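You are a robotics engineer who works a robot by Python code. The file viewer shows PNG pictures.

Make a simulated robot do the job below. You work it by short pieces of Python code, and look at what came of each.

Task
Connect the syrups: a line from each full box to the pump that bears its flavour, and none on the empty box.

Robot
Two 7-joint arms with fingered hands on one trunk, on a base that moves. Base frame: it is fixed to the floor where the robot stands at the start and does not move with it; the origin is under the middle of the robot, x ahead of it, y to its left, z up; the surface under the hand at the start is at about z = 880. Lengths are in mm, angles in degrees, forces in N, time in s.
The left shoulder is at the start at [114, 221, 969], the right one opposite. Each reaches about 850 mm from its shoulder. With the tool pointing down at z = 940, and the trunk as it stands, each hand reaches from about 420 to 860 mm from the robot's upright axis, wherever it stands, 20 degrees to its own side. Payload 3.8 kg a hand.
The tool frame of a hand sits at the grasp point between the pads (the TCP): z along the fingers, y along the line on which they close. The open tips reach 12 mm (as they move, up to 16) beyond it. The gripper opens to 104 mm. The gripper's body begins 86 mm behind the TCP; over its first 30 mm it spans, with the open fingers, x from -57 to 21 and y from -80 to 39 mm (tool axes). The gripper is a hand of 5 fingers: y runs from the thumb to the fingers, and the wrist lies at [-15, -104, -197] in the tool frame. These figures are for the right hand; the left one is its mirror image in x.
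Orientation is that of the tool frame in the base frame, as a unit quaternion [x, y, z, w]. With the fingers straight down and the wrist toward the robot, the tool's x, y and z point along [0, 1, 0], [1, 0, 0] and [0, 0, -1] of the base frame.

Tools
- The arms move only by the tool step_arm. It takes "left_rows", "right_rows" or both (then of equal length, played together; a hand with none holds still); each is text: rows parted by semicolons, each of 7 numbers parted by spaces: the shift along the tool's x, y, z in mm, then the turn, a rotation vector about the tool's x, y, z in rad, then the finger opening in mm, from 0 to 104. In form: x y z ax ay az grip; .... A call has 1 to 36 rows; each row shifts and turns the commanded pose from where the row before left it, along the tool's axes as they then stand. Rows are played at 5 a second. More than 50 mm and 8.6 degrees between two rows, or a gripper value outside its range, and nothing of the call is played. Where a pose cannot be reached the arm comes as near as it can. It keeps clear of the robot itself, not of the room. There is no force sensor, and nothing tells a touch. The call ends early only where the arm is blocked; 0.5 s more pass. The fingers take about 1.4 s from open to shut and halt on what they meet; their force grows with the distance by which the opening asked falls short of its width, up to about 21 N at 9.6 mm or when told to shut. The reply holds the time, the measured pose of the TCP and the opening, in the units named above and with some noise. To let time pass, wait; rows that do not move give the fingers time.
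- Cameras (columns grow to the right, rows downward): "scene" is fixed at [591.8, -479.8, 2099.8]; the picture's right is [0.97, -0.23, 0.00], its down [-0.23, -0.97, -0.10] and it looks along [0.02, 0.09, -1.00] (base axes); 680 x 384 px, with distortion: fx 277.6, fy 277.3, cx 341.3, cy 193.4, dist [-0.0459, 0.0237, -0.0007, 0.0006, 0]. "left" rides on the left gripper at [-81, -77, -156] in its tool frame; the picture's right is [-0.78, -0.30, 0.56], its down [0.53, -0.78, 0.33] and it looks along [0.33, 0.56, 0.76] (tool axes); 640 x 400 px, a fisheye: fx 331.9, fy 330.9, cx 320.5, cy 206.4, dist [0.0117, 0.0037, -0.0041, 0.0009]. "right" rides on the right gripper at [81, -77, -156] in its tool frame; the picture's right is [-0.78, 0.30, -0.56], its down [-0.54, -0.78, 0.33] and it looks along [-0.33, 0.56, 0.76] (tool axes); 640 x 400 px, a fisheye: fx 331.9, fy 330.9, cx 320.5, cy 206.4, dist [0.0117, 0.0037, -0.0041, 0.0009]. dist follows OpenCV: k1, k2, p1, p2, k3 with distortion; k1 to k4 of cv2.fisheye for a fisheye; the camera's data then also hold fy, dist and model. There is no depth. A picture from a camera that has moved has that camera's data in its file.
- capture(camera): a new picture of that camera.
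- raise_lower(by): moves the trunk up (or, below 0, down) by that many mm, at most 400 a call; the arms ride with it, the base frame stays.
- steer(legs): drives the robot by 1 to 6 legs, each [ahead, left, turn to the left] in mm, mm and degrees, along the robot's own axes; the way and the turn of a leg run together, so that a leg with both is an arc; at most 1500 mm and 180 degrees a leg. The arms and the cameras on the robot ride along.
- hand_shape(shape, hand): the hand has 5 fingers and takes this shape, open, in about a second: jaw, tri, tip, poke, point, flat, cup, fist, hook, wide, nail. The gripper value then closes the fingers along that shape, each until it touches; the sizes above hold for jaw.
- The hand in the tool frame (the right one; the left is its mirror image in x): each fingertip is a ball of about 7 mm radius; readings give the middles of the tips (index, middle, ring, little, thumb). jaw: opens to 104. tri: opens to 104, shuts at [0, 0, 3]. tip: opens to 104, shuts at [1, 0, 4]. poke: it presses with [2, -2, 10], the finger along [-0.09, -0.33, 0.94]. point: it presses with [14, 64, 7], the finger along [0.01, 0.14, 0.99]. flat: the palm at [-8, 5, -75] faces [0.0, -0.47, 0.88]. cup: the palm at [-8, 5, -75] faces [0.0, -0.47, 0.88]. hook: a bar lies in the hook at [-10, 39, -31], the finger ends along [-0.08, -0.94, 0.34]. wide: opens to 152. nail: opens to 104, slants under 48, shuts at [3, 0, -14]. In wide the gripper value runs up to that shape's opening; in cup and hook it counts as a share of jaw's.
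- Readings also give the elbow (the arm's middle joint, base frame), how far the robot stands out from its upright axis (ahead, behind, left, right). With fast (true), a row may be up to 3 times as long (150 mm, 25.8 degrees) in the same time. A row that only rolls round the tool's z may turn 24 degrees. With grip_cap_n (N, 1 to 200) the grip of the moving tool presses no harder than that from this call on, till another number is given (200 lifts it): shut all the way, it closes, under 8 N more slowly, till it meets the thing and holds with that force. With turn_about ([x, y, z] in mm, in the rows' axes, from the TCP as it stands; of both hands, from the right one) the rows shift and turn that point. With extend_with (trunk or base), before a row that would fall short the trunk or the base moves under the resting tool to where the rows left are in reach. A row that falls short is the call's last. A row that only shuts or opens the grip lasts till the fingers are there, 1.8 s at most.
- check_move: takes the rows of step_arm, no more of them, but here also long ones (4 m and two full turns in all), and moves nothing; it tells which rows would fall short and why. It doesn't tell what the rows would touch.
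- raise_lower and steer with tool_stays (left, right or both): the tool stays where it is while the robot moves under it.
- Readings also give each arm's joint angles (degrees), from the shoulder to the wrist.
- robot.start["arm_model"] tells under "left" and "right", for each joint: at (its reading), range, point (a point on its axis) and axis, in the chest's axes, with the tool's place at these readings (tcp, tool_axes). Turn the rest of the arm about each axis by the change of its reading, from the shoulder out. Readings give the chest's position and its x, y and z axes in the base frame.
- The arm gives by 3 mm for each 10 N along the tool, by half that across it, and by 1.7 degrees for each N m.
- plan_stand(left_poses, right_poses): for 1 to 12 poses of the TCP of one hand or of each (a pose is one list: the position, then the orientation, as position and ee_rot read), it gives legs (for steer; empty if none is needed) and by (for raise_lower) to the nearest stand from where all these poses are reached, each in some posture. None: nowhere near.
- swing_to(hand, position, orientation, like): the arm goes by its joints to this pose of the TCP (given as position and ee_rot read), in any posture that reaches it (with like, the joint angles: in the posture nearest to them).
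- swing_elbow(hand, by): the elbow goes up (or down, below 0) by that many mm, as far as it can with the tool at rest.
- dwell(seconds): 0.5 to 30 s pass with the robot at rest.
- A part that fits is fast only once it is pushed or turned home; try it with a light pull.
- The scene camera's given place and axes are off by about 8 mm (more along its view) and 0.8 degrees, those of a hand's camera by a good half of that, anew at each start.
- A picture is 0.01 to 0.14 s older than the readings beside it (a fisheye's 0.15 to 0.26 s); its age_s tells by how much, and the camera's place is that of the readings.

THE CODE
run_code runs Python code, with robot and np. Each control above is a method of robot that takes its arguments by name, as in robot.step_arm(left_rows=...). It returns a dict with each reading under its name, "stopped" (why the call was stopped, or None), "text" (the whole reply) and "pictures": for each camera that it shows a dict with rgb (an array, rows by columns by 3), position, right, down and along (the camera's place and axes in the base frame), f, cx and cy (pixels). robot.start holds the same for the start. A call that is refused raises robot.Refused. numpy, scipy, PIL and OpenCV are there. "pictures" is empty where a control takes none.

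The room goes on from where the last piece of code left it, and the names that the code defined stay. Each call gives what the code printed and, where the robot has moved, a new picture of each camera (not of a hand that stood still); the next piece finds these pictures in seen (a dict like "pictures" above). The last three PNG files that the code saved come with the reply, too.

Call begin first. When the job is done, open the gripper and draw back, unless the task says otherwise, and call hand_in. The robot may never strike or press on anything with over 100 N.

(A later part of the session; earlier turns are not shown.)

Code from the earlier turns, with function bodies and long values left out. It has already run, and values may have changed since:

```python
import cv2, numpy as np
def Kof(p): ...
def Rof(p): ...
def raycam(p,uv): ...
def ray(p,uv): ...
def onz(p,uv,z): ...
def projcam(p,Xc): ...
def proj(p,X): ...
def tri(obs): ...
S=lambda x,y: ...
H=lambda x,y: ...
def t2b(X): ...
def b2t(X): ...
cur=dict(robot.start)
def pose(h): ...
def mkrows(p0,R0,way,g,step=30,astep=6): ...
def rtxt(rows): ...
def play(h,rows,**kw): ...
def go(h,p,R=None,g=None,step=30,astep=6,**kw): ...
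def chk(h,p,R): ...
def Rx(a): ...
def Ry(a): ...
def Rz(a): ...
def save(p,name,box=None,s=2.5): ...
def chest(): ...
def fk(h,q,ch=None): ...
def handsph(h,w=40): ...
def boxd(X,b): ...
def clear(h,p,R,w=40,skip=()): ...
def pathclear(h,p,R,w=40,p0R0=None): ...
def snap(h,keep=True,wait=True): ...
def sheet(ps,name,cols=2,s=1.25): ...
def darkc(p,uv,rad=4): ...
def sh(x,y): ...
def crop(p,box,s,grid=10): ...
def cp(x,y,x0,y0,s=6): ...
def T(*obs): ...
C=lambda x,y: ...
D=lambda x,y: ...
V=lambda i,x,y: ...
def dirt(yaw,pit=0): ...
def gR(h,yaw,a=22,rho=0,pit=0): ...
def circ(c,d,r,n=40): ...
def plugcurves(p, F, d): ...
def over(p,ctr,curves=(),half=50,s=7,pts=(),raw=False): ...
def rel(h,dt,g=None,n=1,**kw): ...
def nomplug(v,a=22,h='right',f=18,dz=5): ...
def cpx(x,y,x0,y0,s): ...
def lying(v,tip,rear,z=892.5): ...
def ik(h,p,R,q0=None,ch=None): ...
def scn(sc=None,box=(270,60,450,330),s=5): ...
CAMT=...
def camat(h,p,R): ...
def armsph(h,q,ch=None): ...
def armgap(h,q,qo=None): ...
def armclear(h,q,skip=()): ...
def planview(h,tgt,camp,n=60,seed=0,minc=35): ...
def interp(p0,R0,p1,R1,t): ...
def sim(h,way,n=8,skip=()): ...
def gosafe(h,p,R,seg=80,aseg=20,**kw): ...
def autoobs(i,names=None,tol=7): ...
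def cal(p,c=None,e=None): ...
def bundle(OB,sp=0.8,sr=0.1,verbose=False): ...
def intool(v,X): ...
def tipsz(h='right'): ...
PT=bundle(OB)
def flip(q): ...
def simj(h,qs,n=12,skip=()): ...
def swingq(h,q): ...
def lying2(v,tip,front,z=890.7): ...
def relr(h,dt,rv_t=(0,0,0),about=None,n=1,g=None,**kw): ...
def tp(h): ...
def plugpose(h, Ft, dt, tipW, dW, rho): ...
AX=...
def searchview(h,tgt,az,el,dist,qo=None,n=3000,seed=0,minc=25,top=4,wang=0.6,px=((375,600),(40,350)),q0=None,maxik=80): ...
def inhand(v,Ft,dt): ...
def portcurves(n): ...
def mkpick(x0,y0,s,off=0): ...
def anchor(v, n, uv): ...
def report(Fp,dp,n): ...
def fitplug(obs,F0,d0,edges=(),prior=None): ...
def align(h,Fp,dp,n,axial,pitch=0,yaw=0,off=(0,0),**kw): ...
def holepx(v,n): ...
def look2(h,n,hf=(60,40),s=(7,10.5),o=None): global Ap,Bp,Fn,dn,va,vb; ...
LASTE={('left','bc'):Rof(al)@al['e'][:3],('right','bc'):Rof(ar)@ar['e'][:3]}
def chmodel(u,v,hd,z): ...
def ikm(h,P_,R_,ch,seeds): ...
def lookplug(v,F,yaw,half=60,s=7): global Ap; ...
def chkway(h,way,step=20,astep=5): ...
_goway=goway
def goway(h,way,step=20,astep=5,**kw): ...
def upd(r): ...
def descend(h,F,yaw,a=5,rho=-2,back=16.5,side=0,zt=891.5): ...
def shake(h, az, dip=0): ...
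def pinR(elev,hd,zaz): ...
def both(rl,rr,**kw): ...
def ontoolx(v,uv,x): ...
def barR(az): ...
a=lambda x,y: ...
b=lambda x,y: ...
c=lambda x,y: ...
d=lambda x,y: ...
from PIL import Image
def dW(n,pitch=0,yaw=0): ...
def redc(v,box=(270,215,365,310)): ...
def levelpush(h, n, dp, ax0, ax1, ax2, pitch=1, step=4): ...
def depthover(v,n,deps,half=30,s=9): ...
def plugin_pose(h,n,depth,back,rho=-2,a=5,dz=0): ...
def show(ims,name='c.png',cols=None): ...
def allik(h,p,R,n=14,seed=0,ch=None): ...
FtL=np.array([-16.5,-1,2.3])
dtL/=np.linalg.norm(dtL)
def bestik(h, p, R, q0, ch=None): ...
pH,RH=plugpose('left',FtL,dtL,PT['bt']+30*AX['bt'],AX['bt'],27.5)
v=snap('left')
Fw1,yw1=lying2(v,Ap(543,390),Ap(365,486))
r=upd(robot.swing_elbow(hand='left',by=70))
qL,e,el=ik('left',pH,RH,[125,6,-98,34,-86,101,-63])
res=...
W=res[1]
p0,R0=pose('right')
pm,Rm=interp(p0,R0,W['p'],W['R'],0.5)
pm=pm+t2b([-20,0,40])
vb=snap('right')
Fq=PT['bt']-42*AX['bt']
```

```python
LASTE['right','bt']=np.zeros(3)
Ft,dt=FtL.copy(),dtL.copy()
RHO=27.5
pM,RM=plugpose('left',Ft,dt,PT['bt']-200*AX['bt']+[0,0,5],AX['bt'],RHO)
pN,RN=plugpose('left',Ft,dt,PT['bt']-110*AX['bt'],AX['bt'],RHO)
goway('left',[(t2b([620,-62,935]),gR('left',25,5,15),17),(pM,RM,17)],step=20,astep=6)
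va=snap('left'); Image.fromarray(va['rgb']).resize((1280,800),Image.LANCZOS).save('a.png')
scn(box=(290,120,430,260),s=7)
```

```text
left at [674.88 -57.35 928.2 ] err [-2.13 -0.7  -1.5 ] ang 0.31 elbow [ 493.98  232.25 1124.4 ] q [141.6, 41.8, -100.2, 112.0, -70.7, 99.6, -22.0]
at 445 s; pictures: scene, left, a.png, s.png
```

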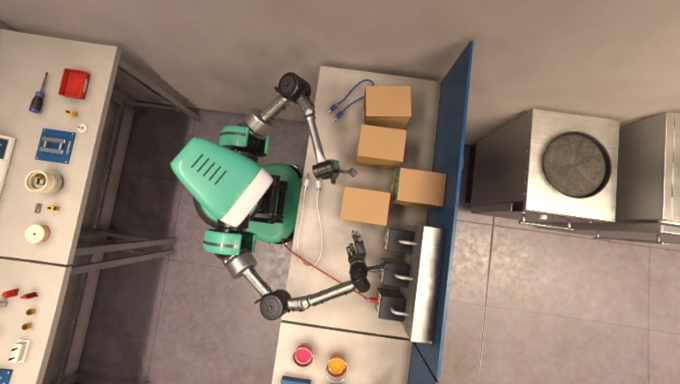

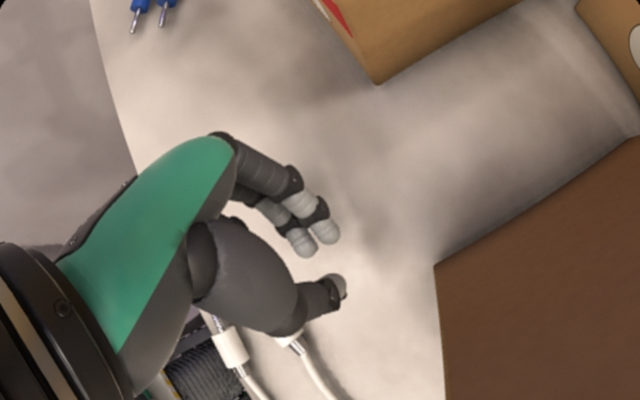

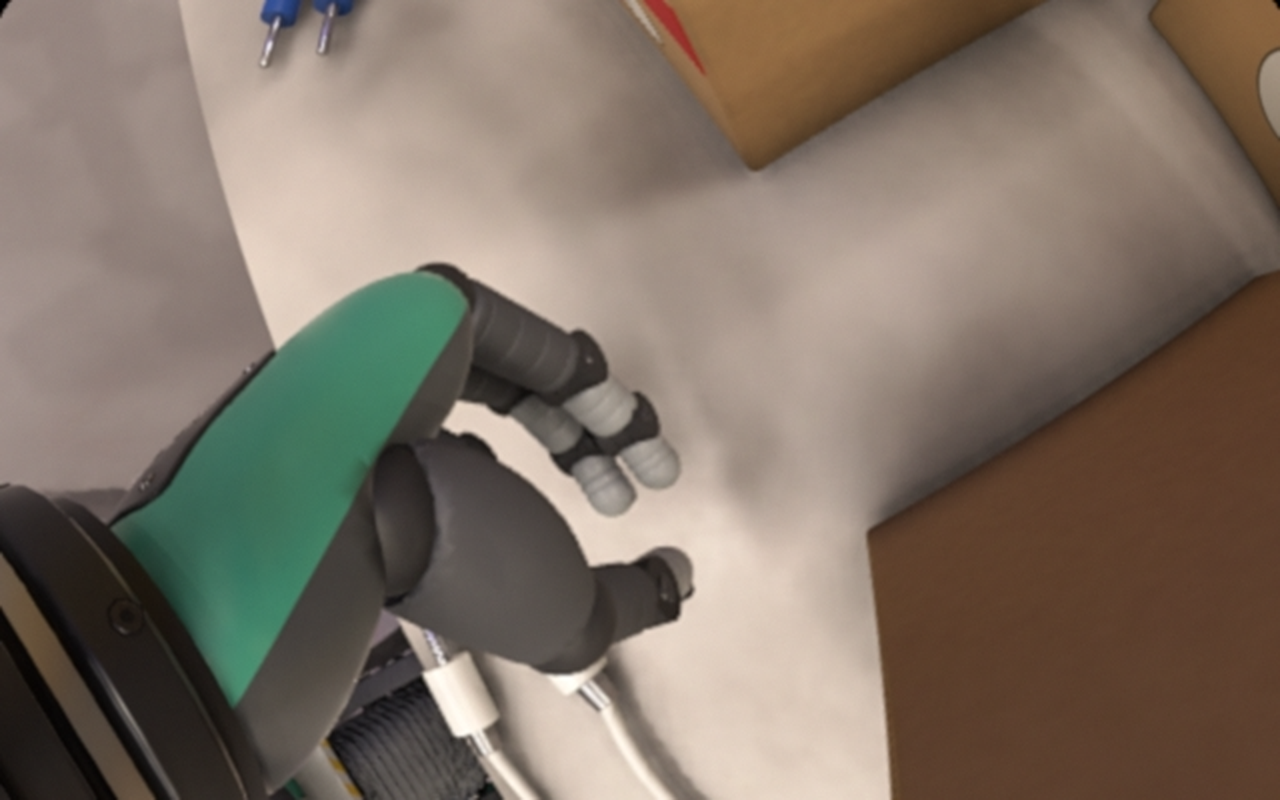

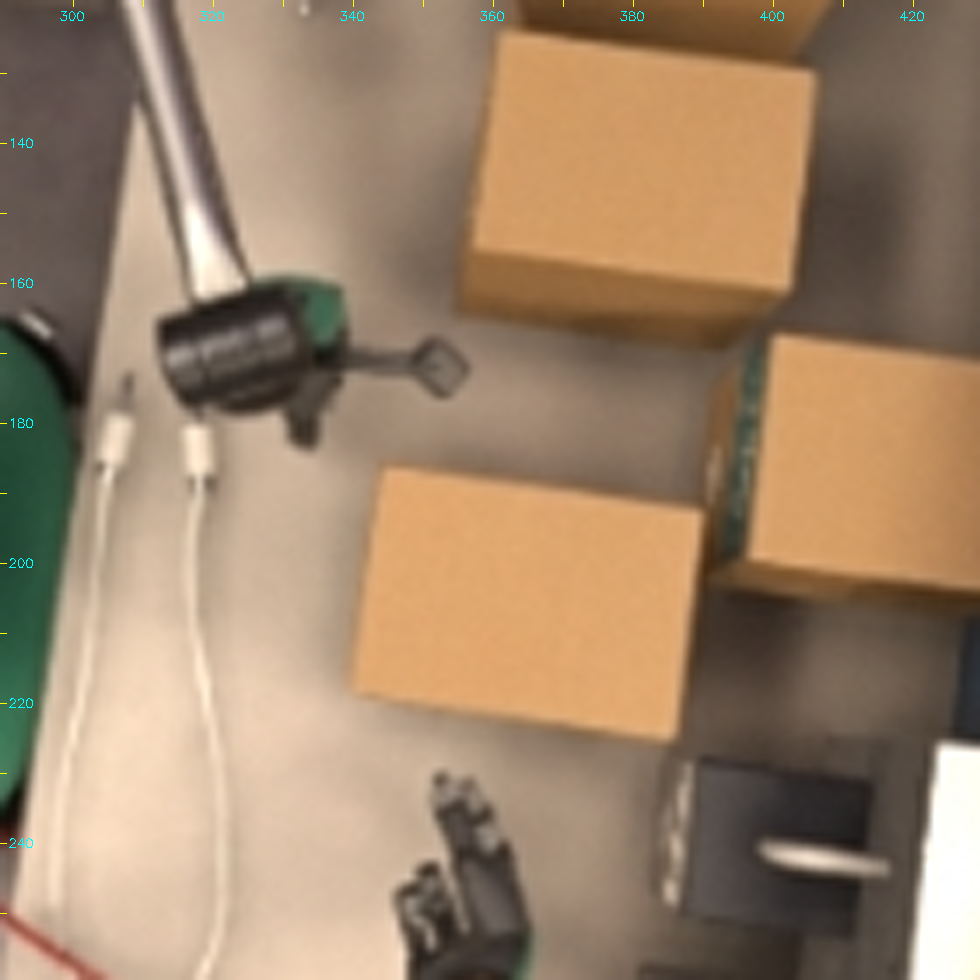

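```python
print(b2t(onz(cal(va),np.array([(756,170),(1040,0),(868,531),(1255,280),(1150,16)])/2-.25,880.5)))
goway('left',[(pN,RN)],step=15,astep=6)
va=snap('left'); im1=va['rgb']
p,R=plugpose('left',Ft,dt,PT['bt']-35*AX['bt'],AX['bt'],RHO)
goway('left',[(p,R)],step=15,astep=6)
look2('left','bt',hf=(70,40),s=(6,10.5))
Image.fromarray(np.vstack([im1,va['rgb']])).resize((960,1200),Image.LANCZOS).save('a.png')
```

```text
[[ 758.92   24.1   880.5 ]
 [ 890.47   23.36  880.5 ]
 [ 725.39 -101.15  880.5 ]
 [ 897.63 -104.51  880.5 ]
 [ 928.41   -3.34  880.5 ]]
left at [768.77 -60.3  925.7 ] err [ 1.78 -2.07  1.  ] ang 0.34 elbow [ 527.92  191.83 1118.  ] q [137.1, 32.3, -102.4, 90.1, -74.9, 98.6, -34.3]
left at [843.71 -57.67 924.8 ] err [1.73 1.86 0.1 ] ang 0.41 elbow [ 554.52  143.45 1110.7 ] q [132.4, 21.9, -103.6, 67.4, -77.5, 98.1, -46.6]
crop origin 297 165 scale 6
crop origin 49 161 scale 10.5
at 449 s; pictures: scene, left, c.png, d.png, a.png
```

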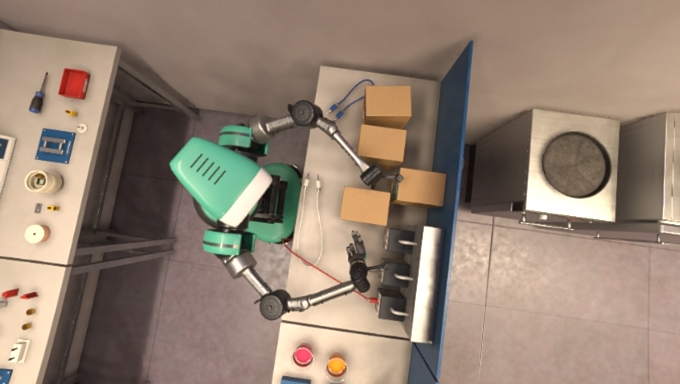

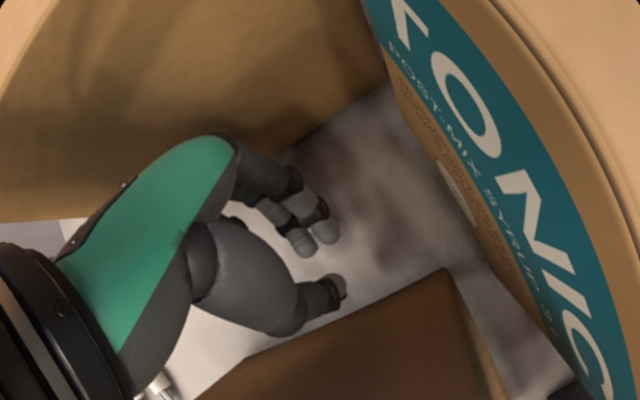

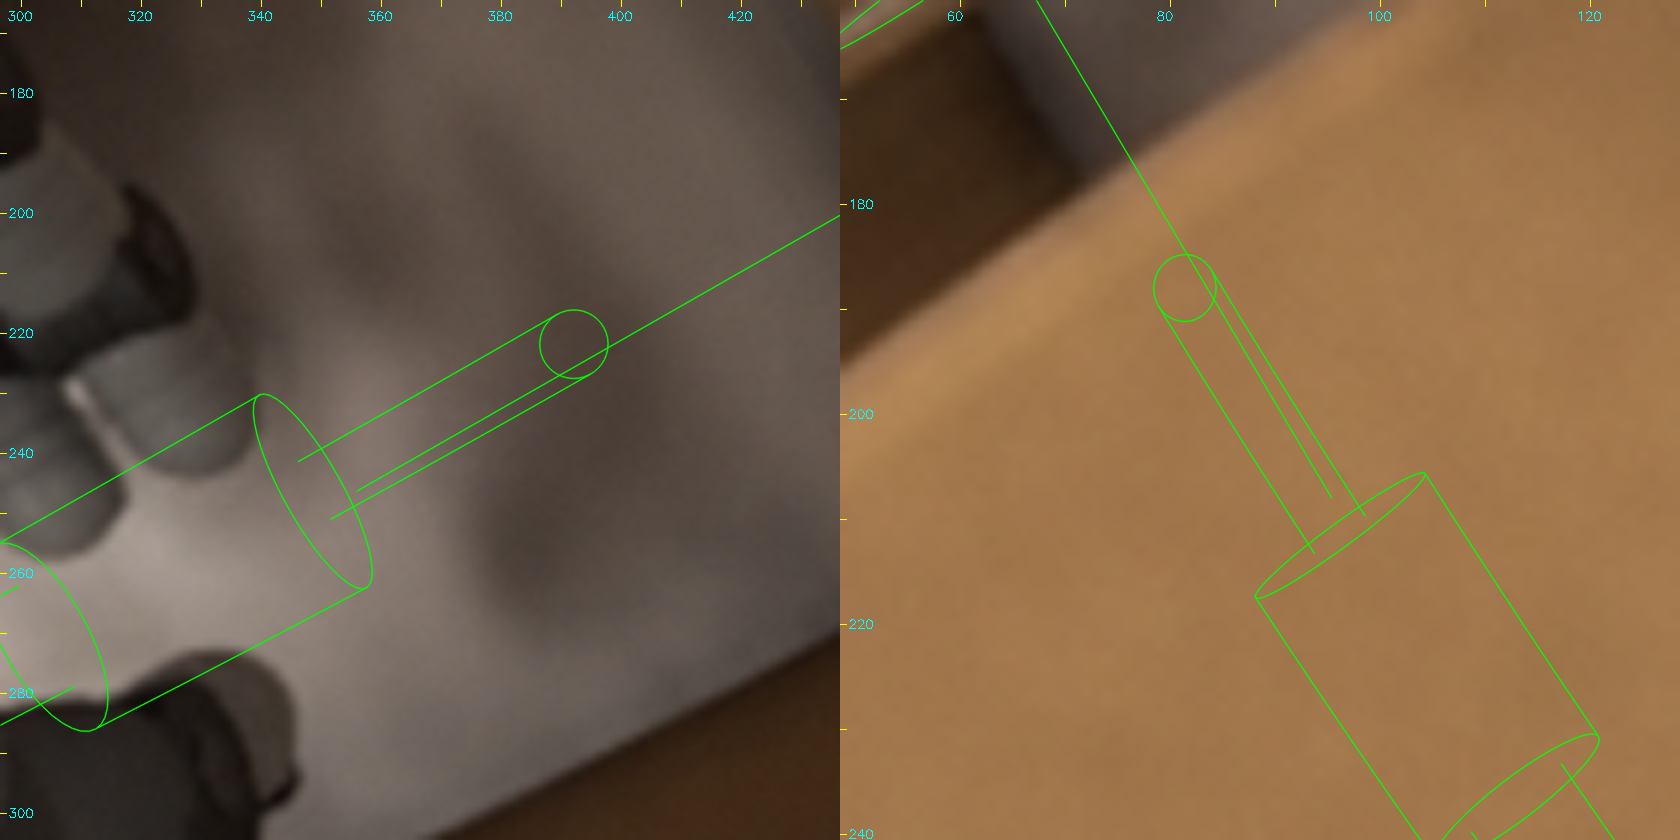

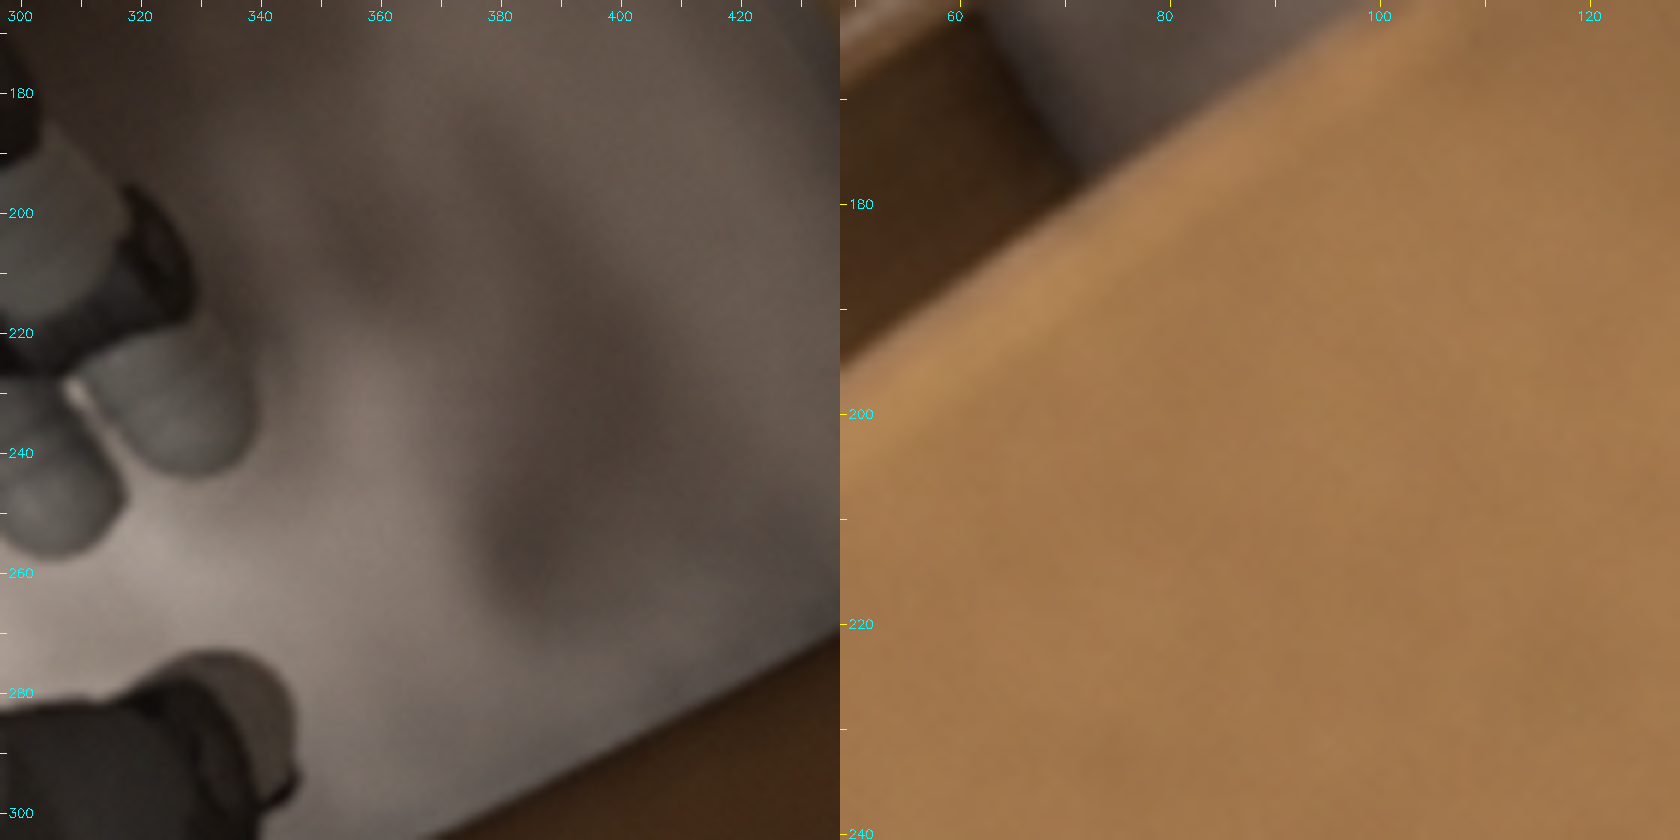

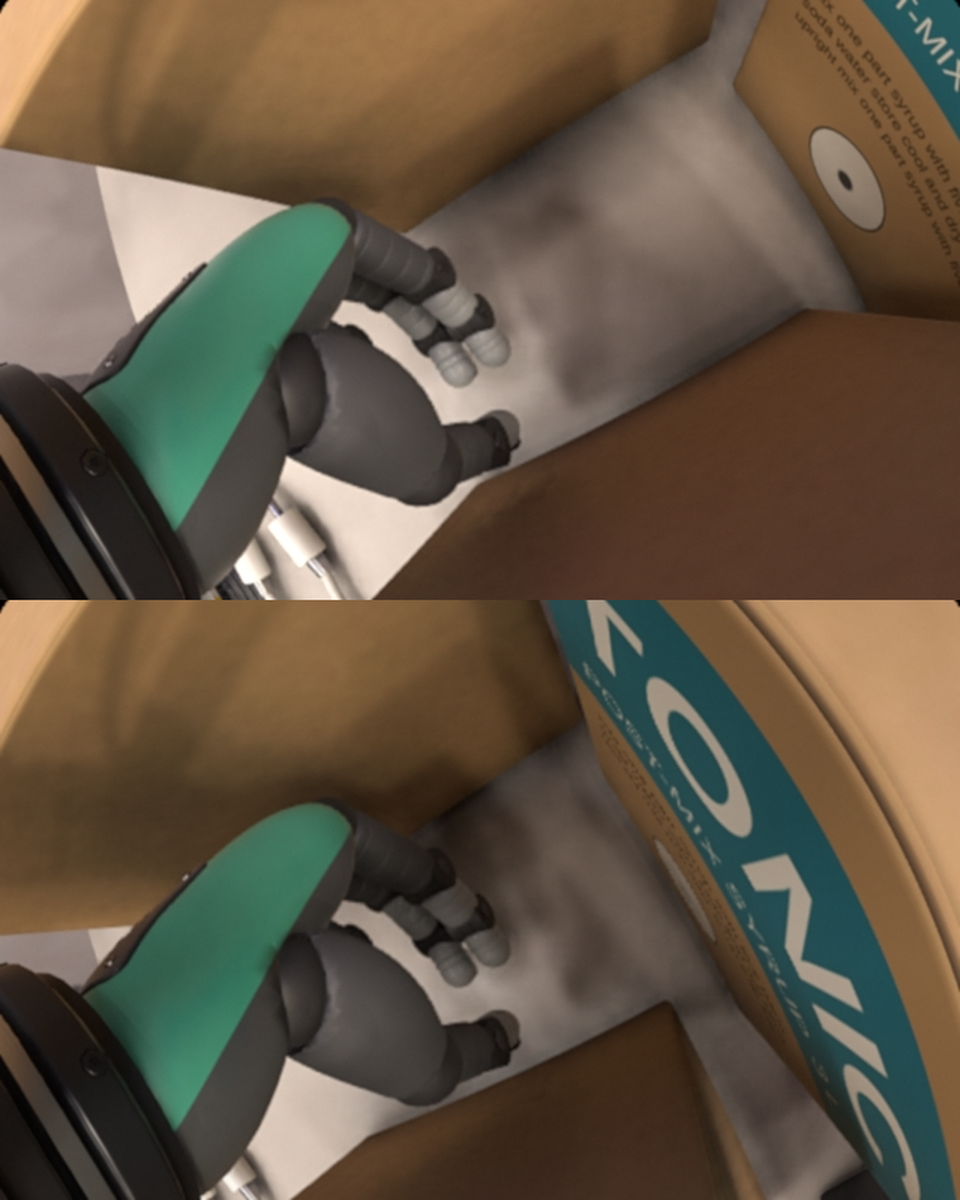

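```python
p,R=plugpose('left',Ft,dt,PT['bt']-12*AX['bt'],dW('bt',9),RHO)
goway('left',[(p,R)],step=10,astep=4)
va=snap('left'); vb=snap('right',wait=False)
Fn,dn=inhand(va,Ft,dt)
i1=over(va,PT['bt']-20*AX['bt'],plugcurves(cal(va),Fn,dn)+portcurves('bt'),half=70,s=6)
p,R=plugpose('left',Ft,dt,PT['bt']+24*AX['bt'],dW('bt',1),RHO)
goway('left',[(p,R)],step=6,astep=3)
va2=snap('left'); vb=snap('right',wait=False); Fn,dn=inhand(va2,Ft,dt)
i2=over(vb,PT['bt'],plugcurves(cal(vb),Fn,dn)+portcurves('bt'),half=42,s=10)
show([i1,i2])
Image.fromarray(np.vstack([va['rgb'],va2['rgb'],vb['rgb']])).save('a.png')
```

```text
left at [864.47 -60.41 916.8 ] err [-1.02 -0.47 -0.6 ] ang 0.39 elbow [ 549.75  151.69 1107.8 ] q [132.5, 24.2, -104.7, 73.3, -83.9, 90.0, -42.6]
crop origin 312 153 scale 6
left at [900.39 -60.23 925.9 ] err [-0.58  0.34  2.01] ang 0.41 elbow [ 570.14   78.21 1093.4 ] q [128.3, 9.2, -103.9, 42.1, -80.3, 98.1, -59.0]
crop origin 21 112 scale 10
at 453 s; pictures: scene, left, c.png, a.png
```

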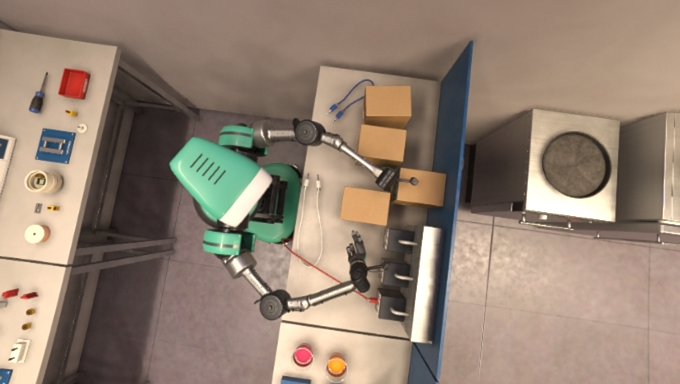

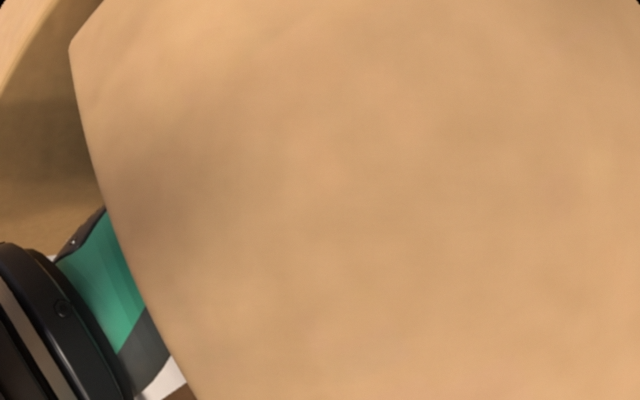

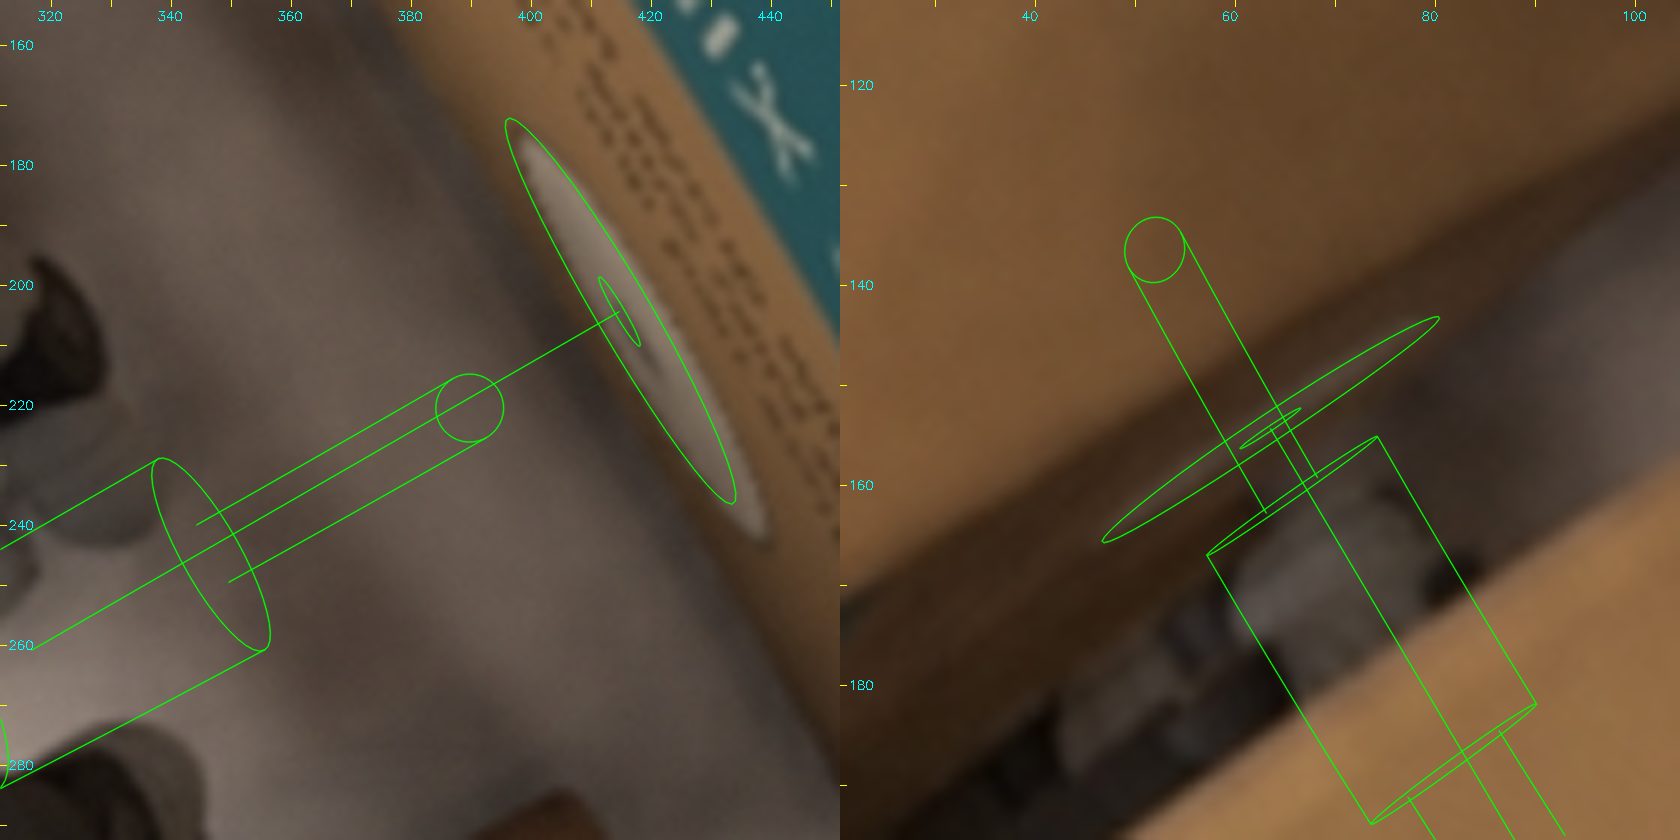

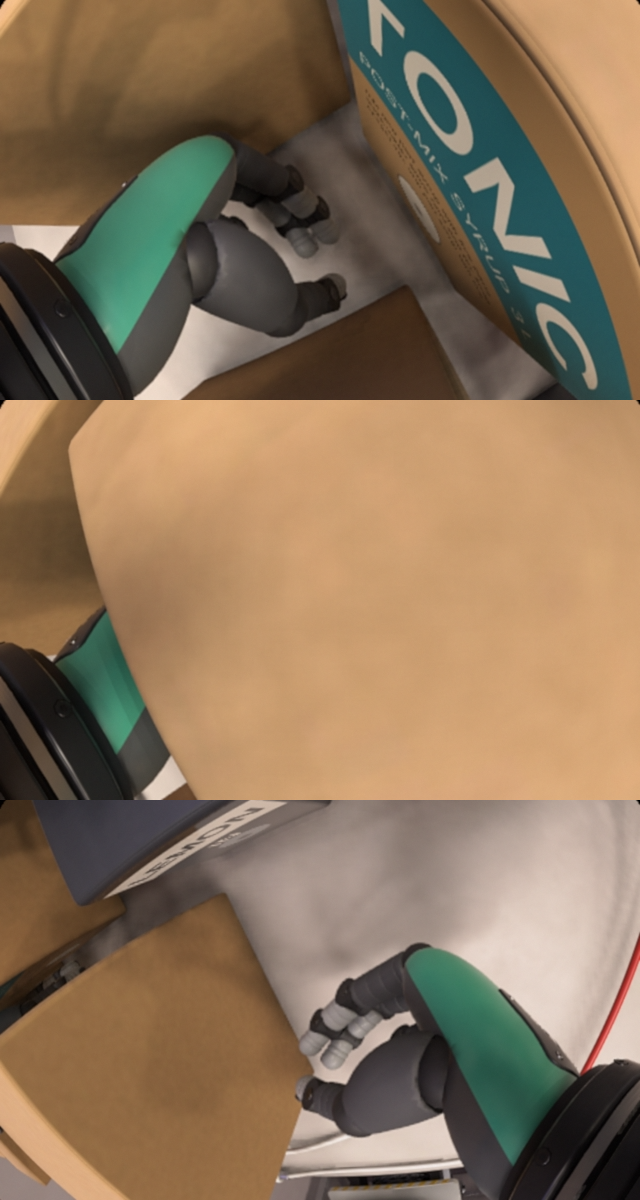

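```python
Ad=mkpick(312,153,6); A=anchor(va,'bt',Ad(644,341)); LASTE['left','bt']=Rof(va)@A['e'][:3]
B=anchor(vb,'bt',(63.2,153.6)); LASTE['right','bt']=Rof(vb)@B['e'][:3]
pg=Fw1-17*dirt(yw1); pg[2]=925
way=[(pN,RN),(pM,RM),(t2b([620,-55,935]),gR('left',35,5,12)),(t2b(pg),gR('left',yw1,5,-2),38)]
sim('left',way)
goway('left',way,step=20,astep=6)
v=snap('left'); lookplug(v,Fw1,yw1)
```

```text
left anchor shift [-0.5   3.38 -0.15]
right anchor shift [-0.76  0.09  0.02]
to [766.99 -58.23 924.7 ] ikerr 0.0 gap 167 (np.float64(2.2), 'empty') elbow vmax 193 q [ 136.   33. -102.   91.  -76.   99.  -34.]
to [677.01 -56.66 929.7 ] ikerr 0.0 gap 170 (np.float64(4.1), 'empty') elbow vmax 233 q [ 140.   42. -100.  112.  -71.  100.  -22.]
to [620. -55. 935.] ikerr 0.0 gap 198 (np.float64(27.7), 'table') elbow vmax 227 q [ 147.   30. -105.  110.  -54.  110.   20.]
Traceback (most recent call last):
  File "code138", line 5, in <module>
    sim('left',way)
    ~~~^^^^^^^^^^^^
  File "code30", line 5, in sim
    for p1,R1 in way:
        ^^^^^
ValueError: too many values to unpack (expected 2)
at 453 s; pictures: none, as the robot has not moved
```

```python
goway('left',way,step=20,astep=6)
v=snap('left'); lookplug(v,Fw1,yw1)
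```

```text
left at [555.71 -87.89 923.7 ] err [-0.05 -1.11 -1.3 ] ang 0.25 elbow [ 514.88  161.33 1164.3 ] q [147.3, 25.8, -113.0, 104.6, -24.8, 100.7, 64.7]
crop origin 310 200 scale 7
at 460 s; pictures: scene, left, c.png
```

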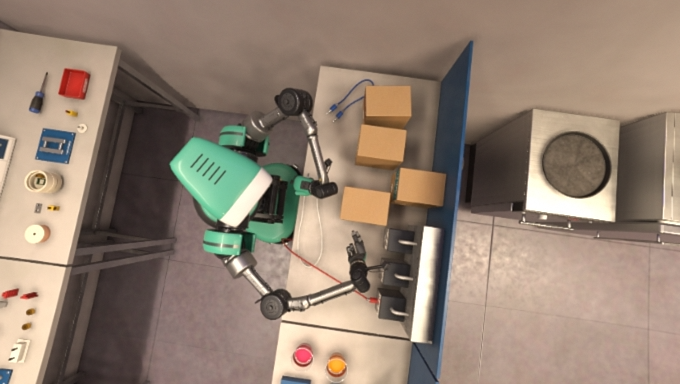

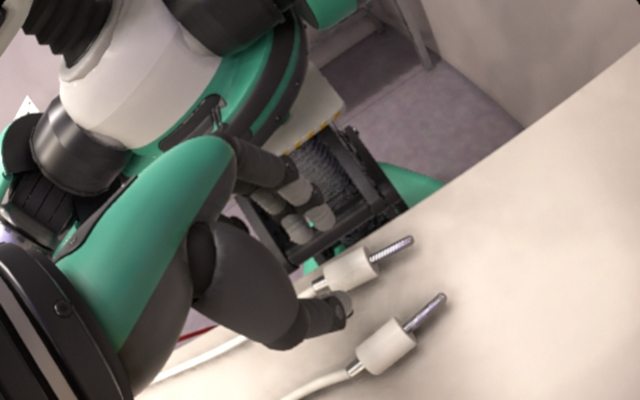

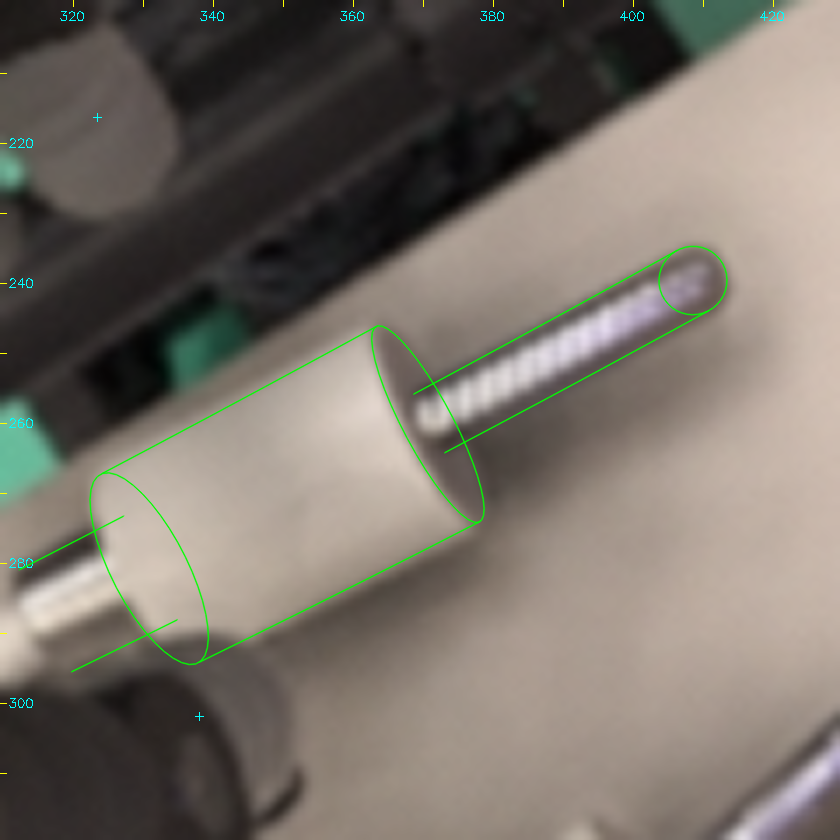

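```python
play('left',[[0,0,0,0,0,0,33]])
descend('left',Fw1,yw1,back=17,zt=892.6)
play('left',[[0,0,0,0,0,0,28]])
v=snap('left'); lookplug(v,Fw1,yw1); print(intool(v,t2b(Fw1)), v['tR'].T@t2b(dirt(yw1)), tipsz('left'),cur['left_joint angles'])
```

```text
left at(t) [555.51 -86.25 916.  ] err [-0.25  0.52  1.  ] ang 0.16 w 32.4 q [146.6, 26.2, -113.5, 105.5, -25.7, 99.8, 64.4]
left at(t) [555.65 -88.02 898.5 ] moved [  0.14  -1.77 -17.5 ] w 32.4
left at(t) [555.21 -85.19 892.2 ] moved [-0.44  2.83 -6.3 ] w 32.4
tips z [890.23 888.39 888.43] err [ 0.55 -1.59]
crop origin 285 188 scale 7
[-16.    -0.86   2.74] [-1.   -0.    0.09] [889.95 887.79 888.12] [145.1, 25.9, -115.5, 106.8, -27.5, 96.8, 63.3]
at 464 s; pictures: scene, left, c.png
```

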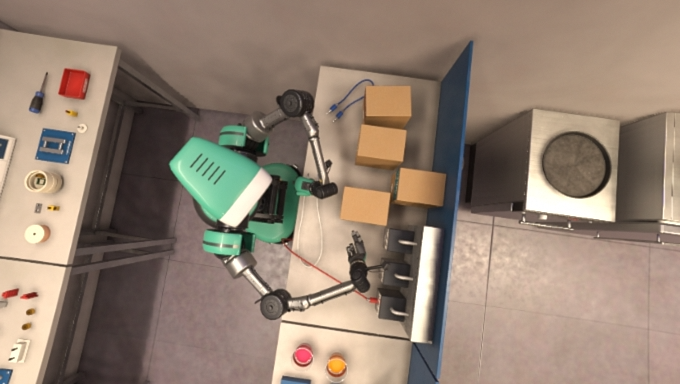

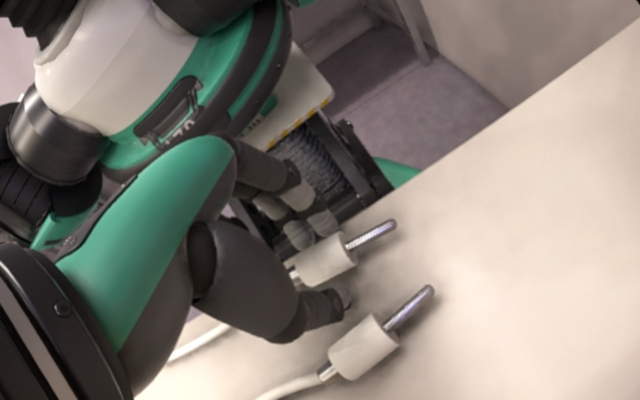

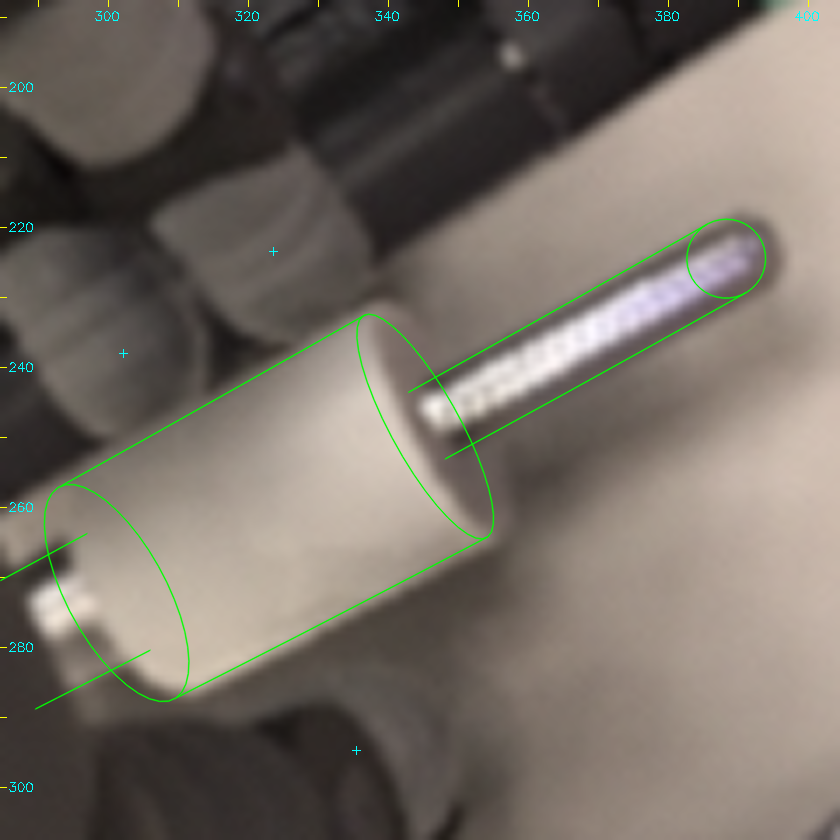

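```python
RHO=29
Ft=np.array([-17.2,-1,2.5]); dt=np.array([-1,0,0.07]); dt/=np.linalg.norm(dt)
bias=LASTE['left','bt']*1
pM,RM=plugpose('left',Ft,dt,PT['bt']-195*AX['bt']+[0,0,5]-0.5*bias,AX['bt'],RHO)
pN,RN=plugpose('left',Ft,dt,PT['bt']-70*AX['bt']-bias,dW('bt',3),RHO)
pE,RE=plugpose('left',Ft,dt,PT['bt']-14*AX['bt']-bias,dW('bt',8),RHO)
way1=[(t2b([556,-78,910]),gR('left',yw1,5,-2)),(t2b([574,-45,928]),gR('left',62,5,5)),(t2b([622,-32,934]),gR('left',26,5,18)),(pM,RM)]
way2=[(pN,RN),(pE,RE)]
sim('left',way1+way2); assert chkway('left',way1+way2)
rel('left',[0,0,0.7])
play('left',[[0,0,0,0,0,0,23]]); play('left',[[0,0,0,0,0,0,0]],grip_cap_n=11); tp('left')
_goway('left',way1,step=16,astep=7); tp('left')
if cur['left_width']>12:
    _goway('left',way2,step=20,astep=5); tp('left')
    look2('left','bt',hf=(70,40),s=(6,10.5))
```

```text
to [556. -78. 910.] ikerr 0.0 gap 151 (np.float64(1.3), 'table') elbow vmax 169 q [ 147.   27. -115.  106.  -27.  100.   63.]
to [574. -45. 928.] ikerr 0.0 gap 164 (np.float64(15.7), 'lemon') elbow vmax 184 q [ 149.   31. -111.  111.  -39.  107.   45.]
to [622. -32. 934.] ikerr 0.0 gap 199 (np.float64(32.6), 'table') elbow vmax 223 q [ 148.   40. -105.  117.  -60.  107.   10.]
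to [681.55 -58.26 930.02] ikerr 0.0 gap 195 (np.float64(26.3), 'table') elbow vmax 233 q [ 142.   42. -101.  111.  -70.   98.  -24.]
to [806.82 -62.13 922.62] ikerr 0.0 gap 167 (np.float64(4.3), 'lemon') elbow vmax 227 q [ 135.   29. -104.   83.  -77.   94.  -39.]
to [863.15 -63.11 918.5 ] ikerr 0.0 gap 168 (np.float64(3.3), 'lemon') elbow vmax 174 q [ 133.   24. -105.   72.  -81.   90.  -44.]
left at(t) [555.05 -85.89 892.1 ] moved [0. 0. 0.] w 29.0
left w 15.7 [ -9.1  14.3   3.8   9.5  15.3   4.4  -0.3 -16.1   3.4] t 466.2
left at [681.35 -61.08 931.8 ] err [-0.21 -2.83  1.78] ang 0.55 elbow [ 494.41  229.74 1124.4 ] q [141.9, 41.3, -101.0, 110.3, -69.9, 98.5, -23.3]
left w 15.8 [ -9.1  14.3   3.8   9.5  15.3   4.4  -1.  -16.    3.7] t 471.0
left at [865.67 -62.42 917.6 ] err [ 2.52  0.69 -0.9 ] ang 0.53 elbow [ 551.76  152.03 1105.7 ] q [131.1, 23.8, -103.5, 70.9, -82.5, 90.7, -44.4]
left w 16.1 [ -9.1  14.3   3.8   9.5  15.3   4.4  -1.  -16.    3.7] t 473.5
crop origin 300 167 scale 6
crop origin 43 138 scale 10.5
at 474 s; pictures: scene, left, c.png, d.png
```

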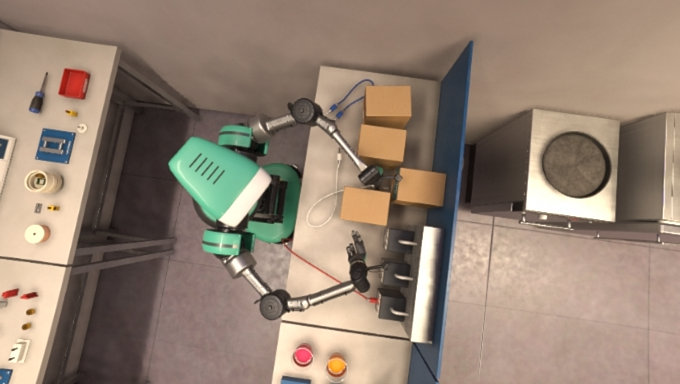

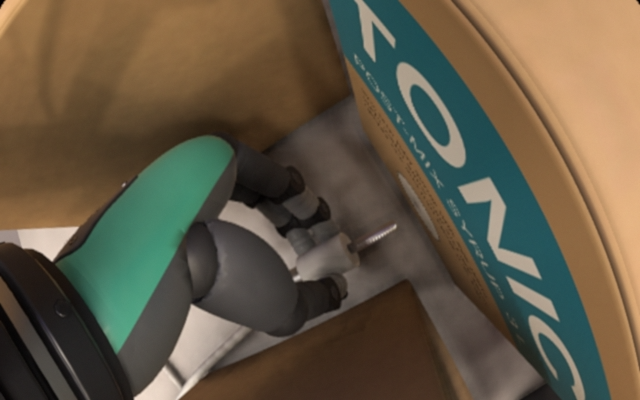

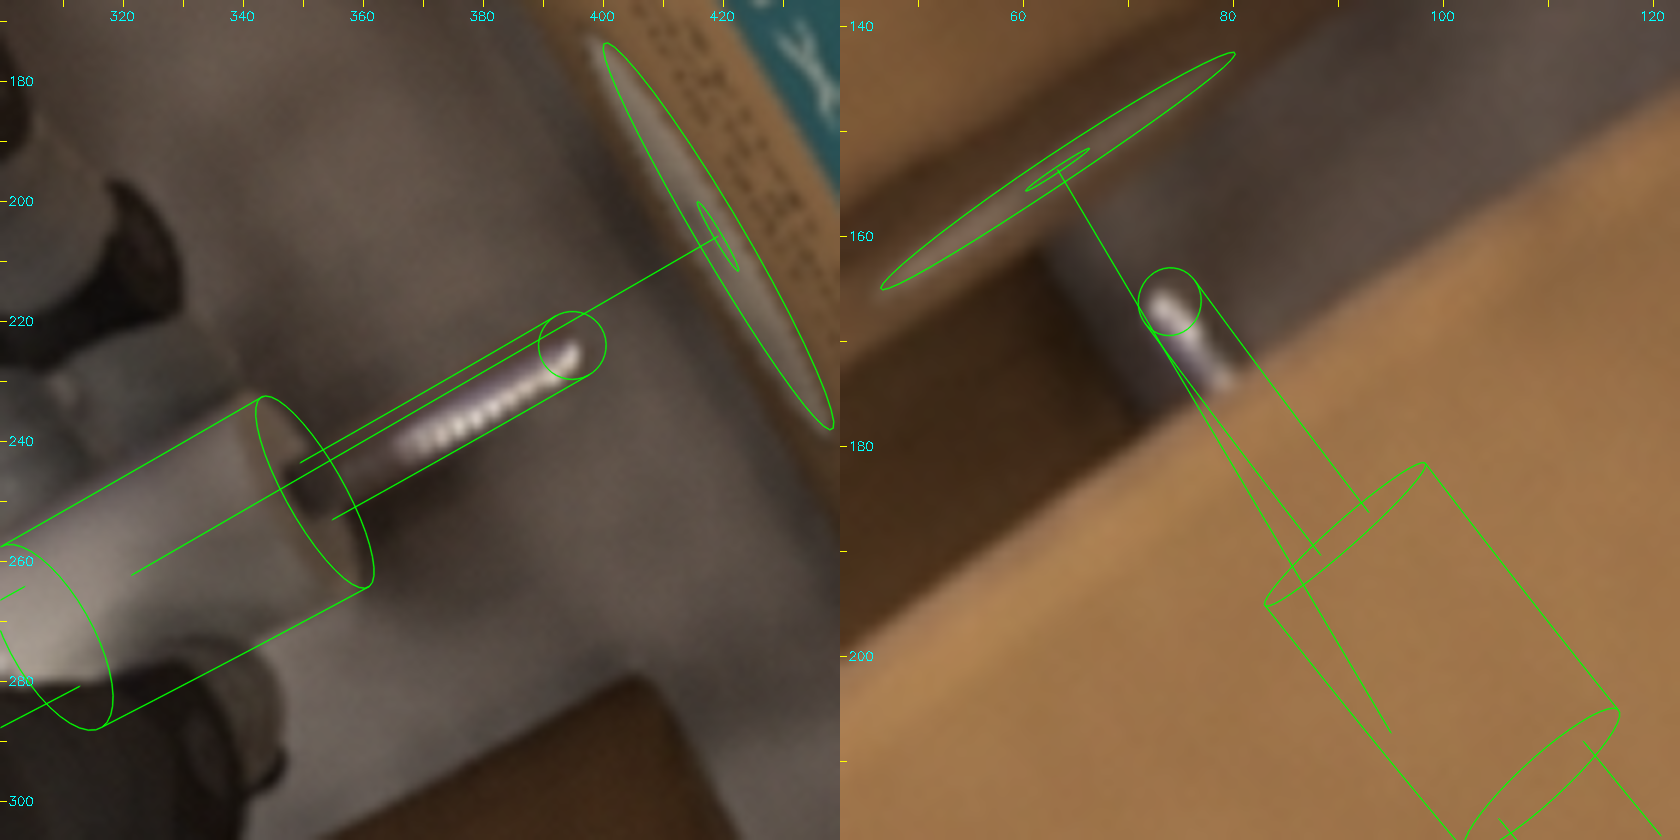

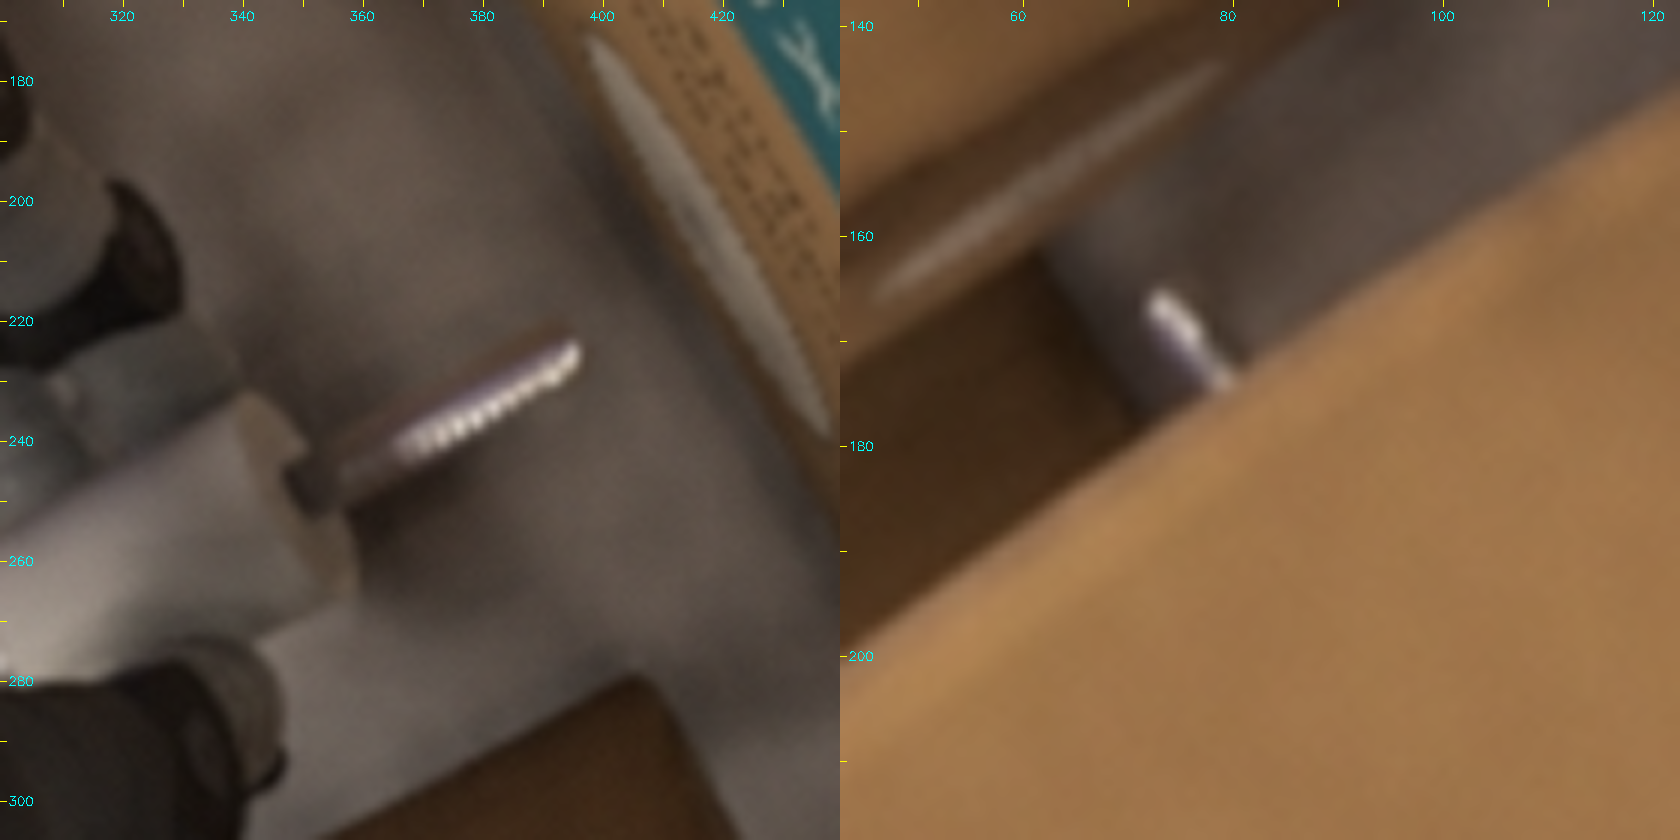

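```python
def enh(im,lo=1,hi=92):
    a=im.astype(float); g=a.mean(2); l,h_=np.percentile(g,[lo,hi]); return (np.clip((a-l)/(h_-l),0,1)**0.8*255).astype(np.uint8)
def crope(v,box,s,lo=1,hi=92):
    w=dict(v); x0,y0,x1,y1=box; a=v['rgb'].astype(float); g=a[y0:y1,x0:x1].mean(2); l,h_=np.percentile(g,[lo,hi])
    w['rgb']=(np.clip((a-l)/(h_-l),0,1)**0.8*255).astype(np.uint8); return crop(w,box,s)
show([crope(va,(375,185,435,245),14),crope(vb,(54,144,96,186),20,hi=70)],'a.png')
```

```text
at 474 s; pictures: a.png
```

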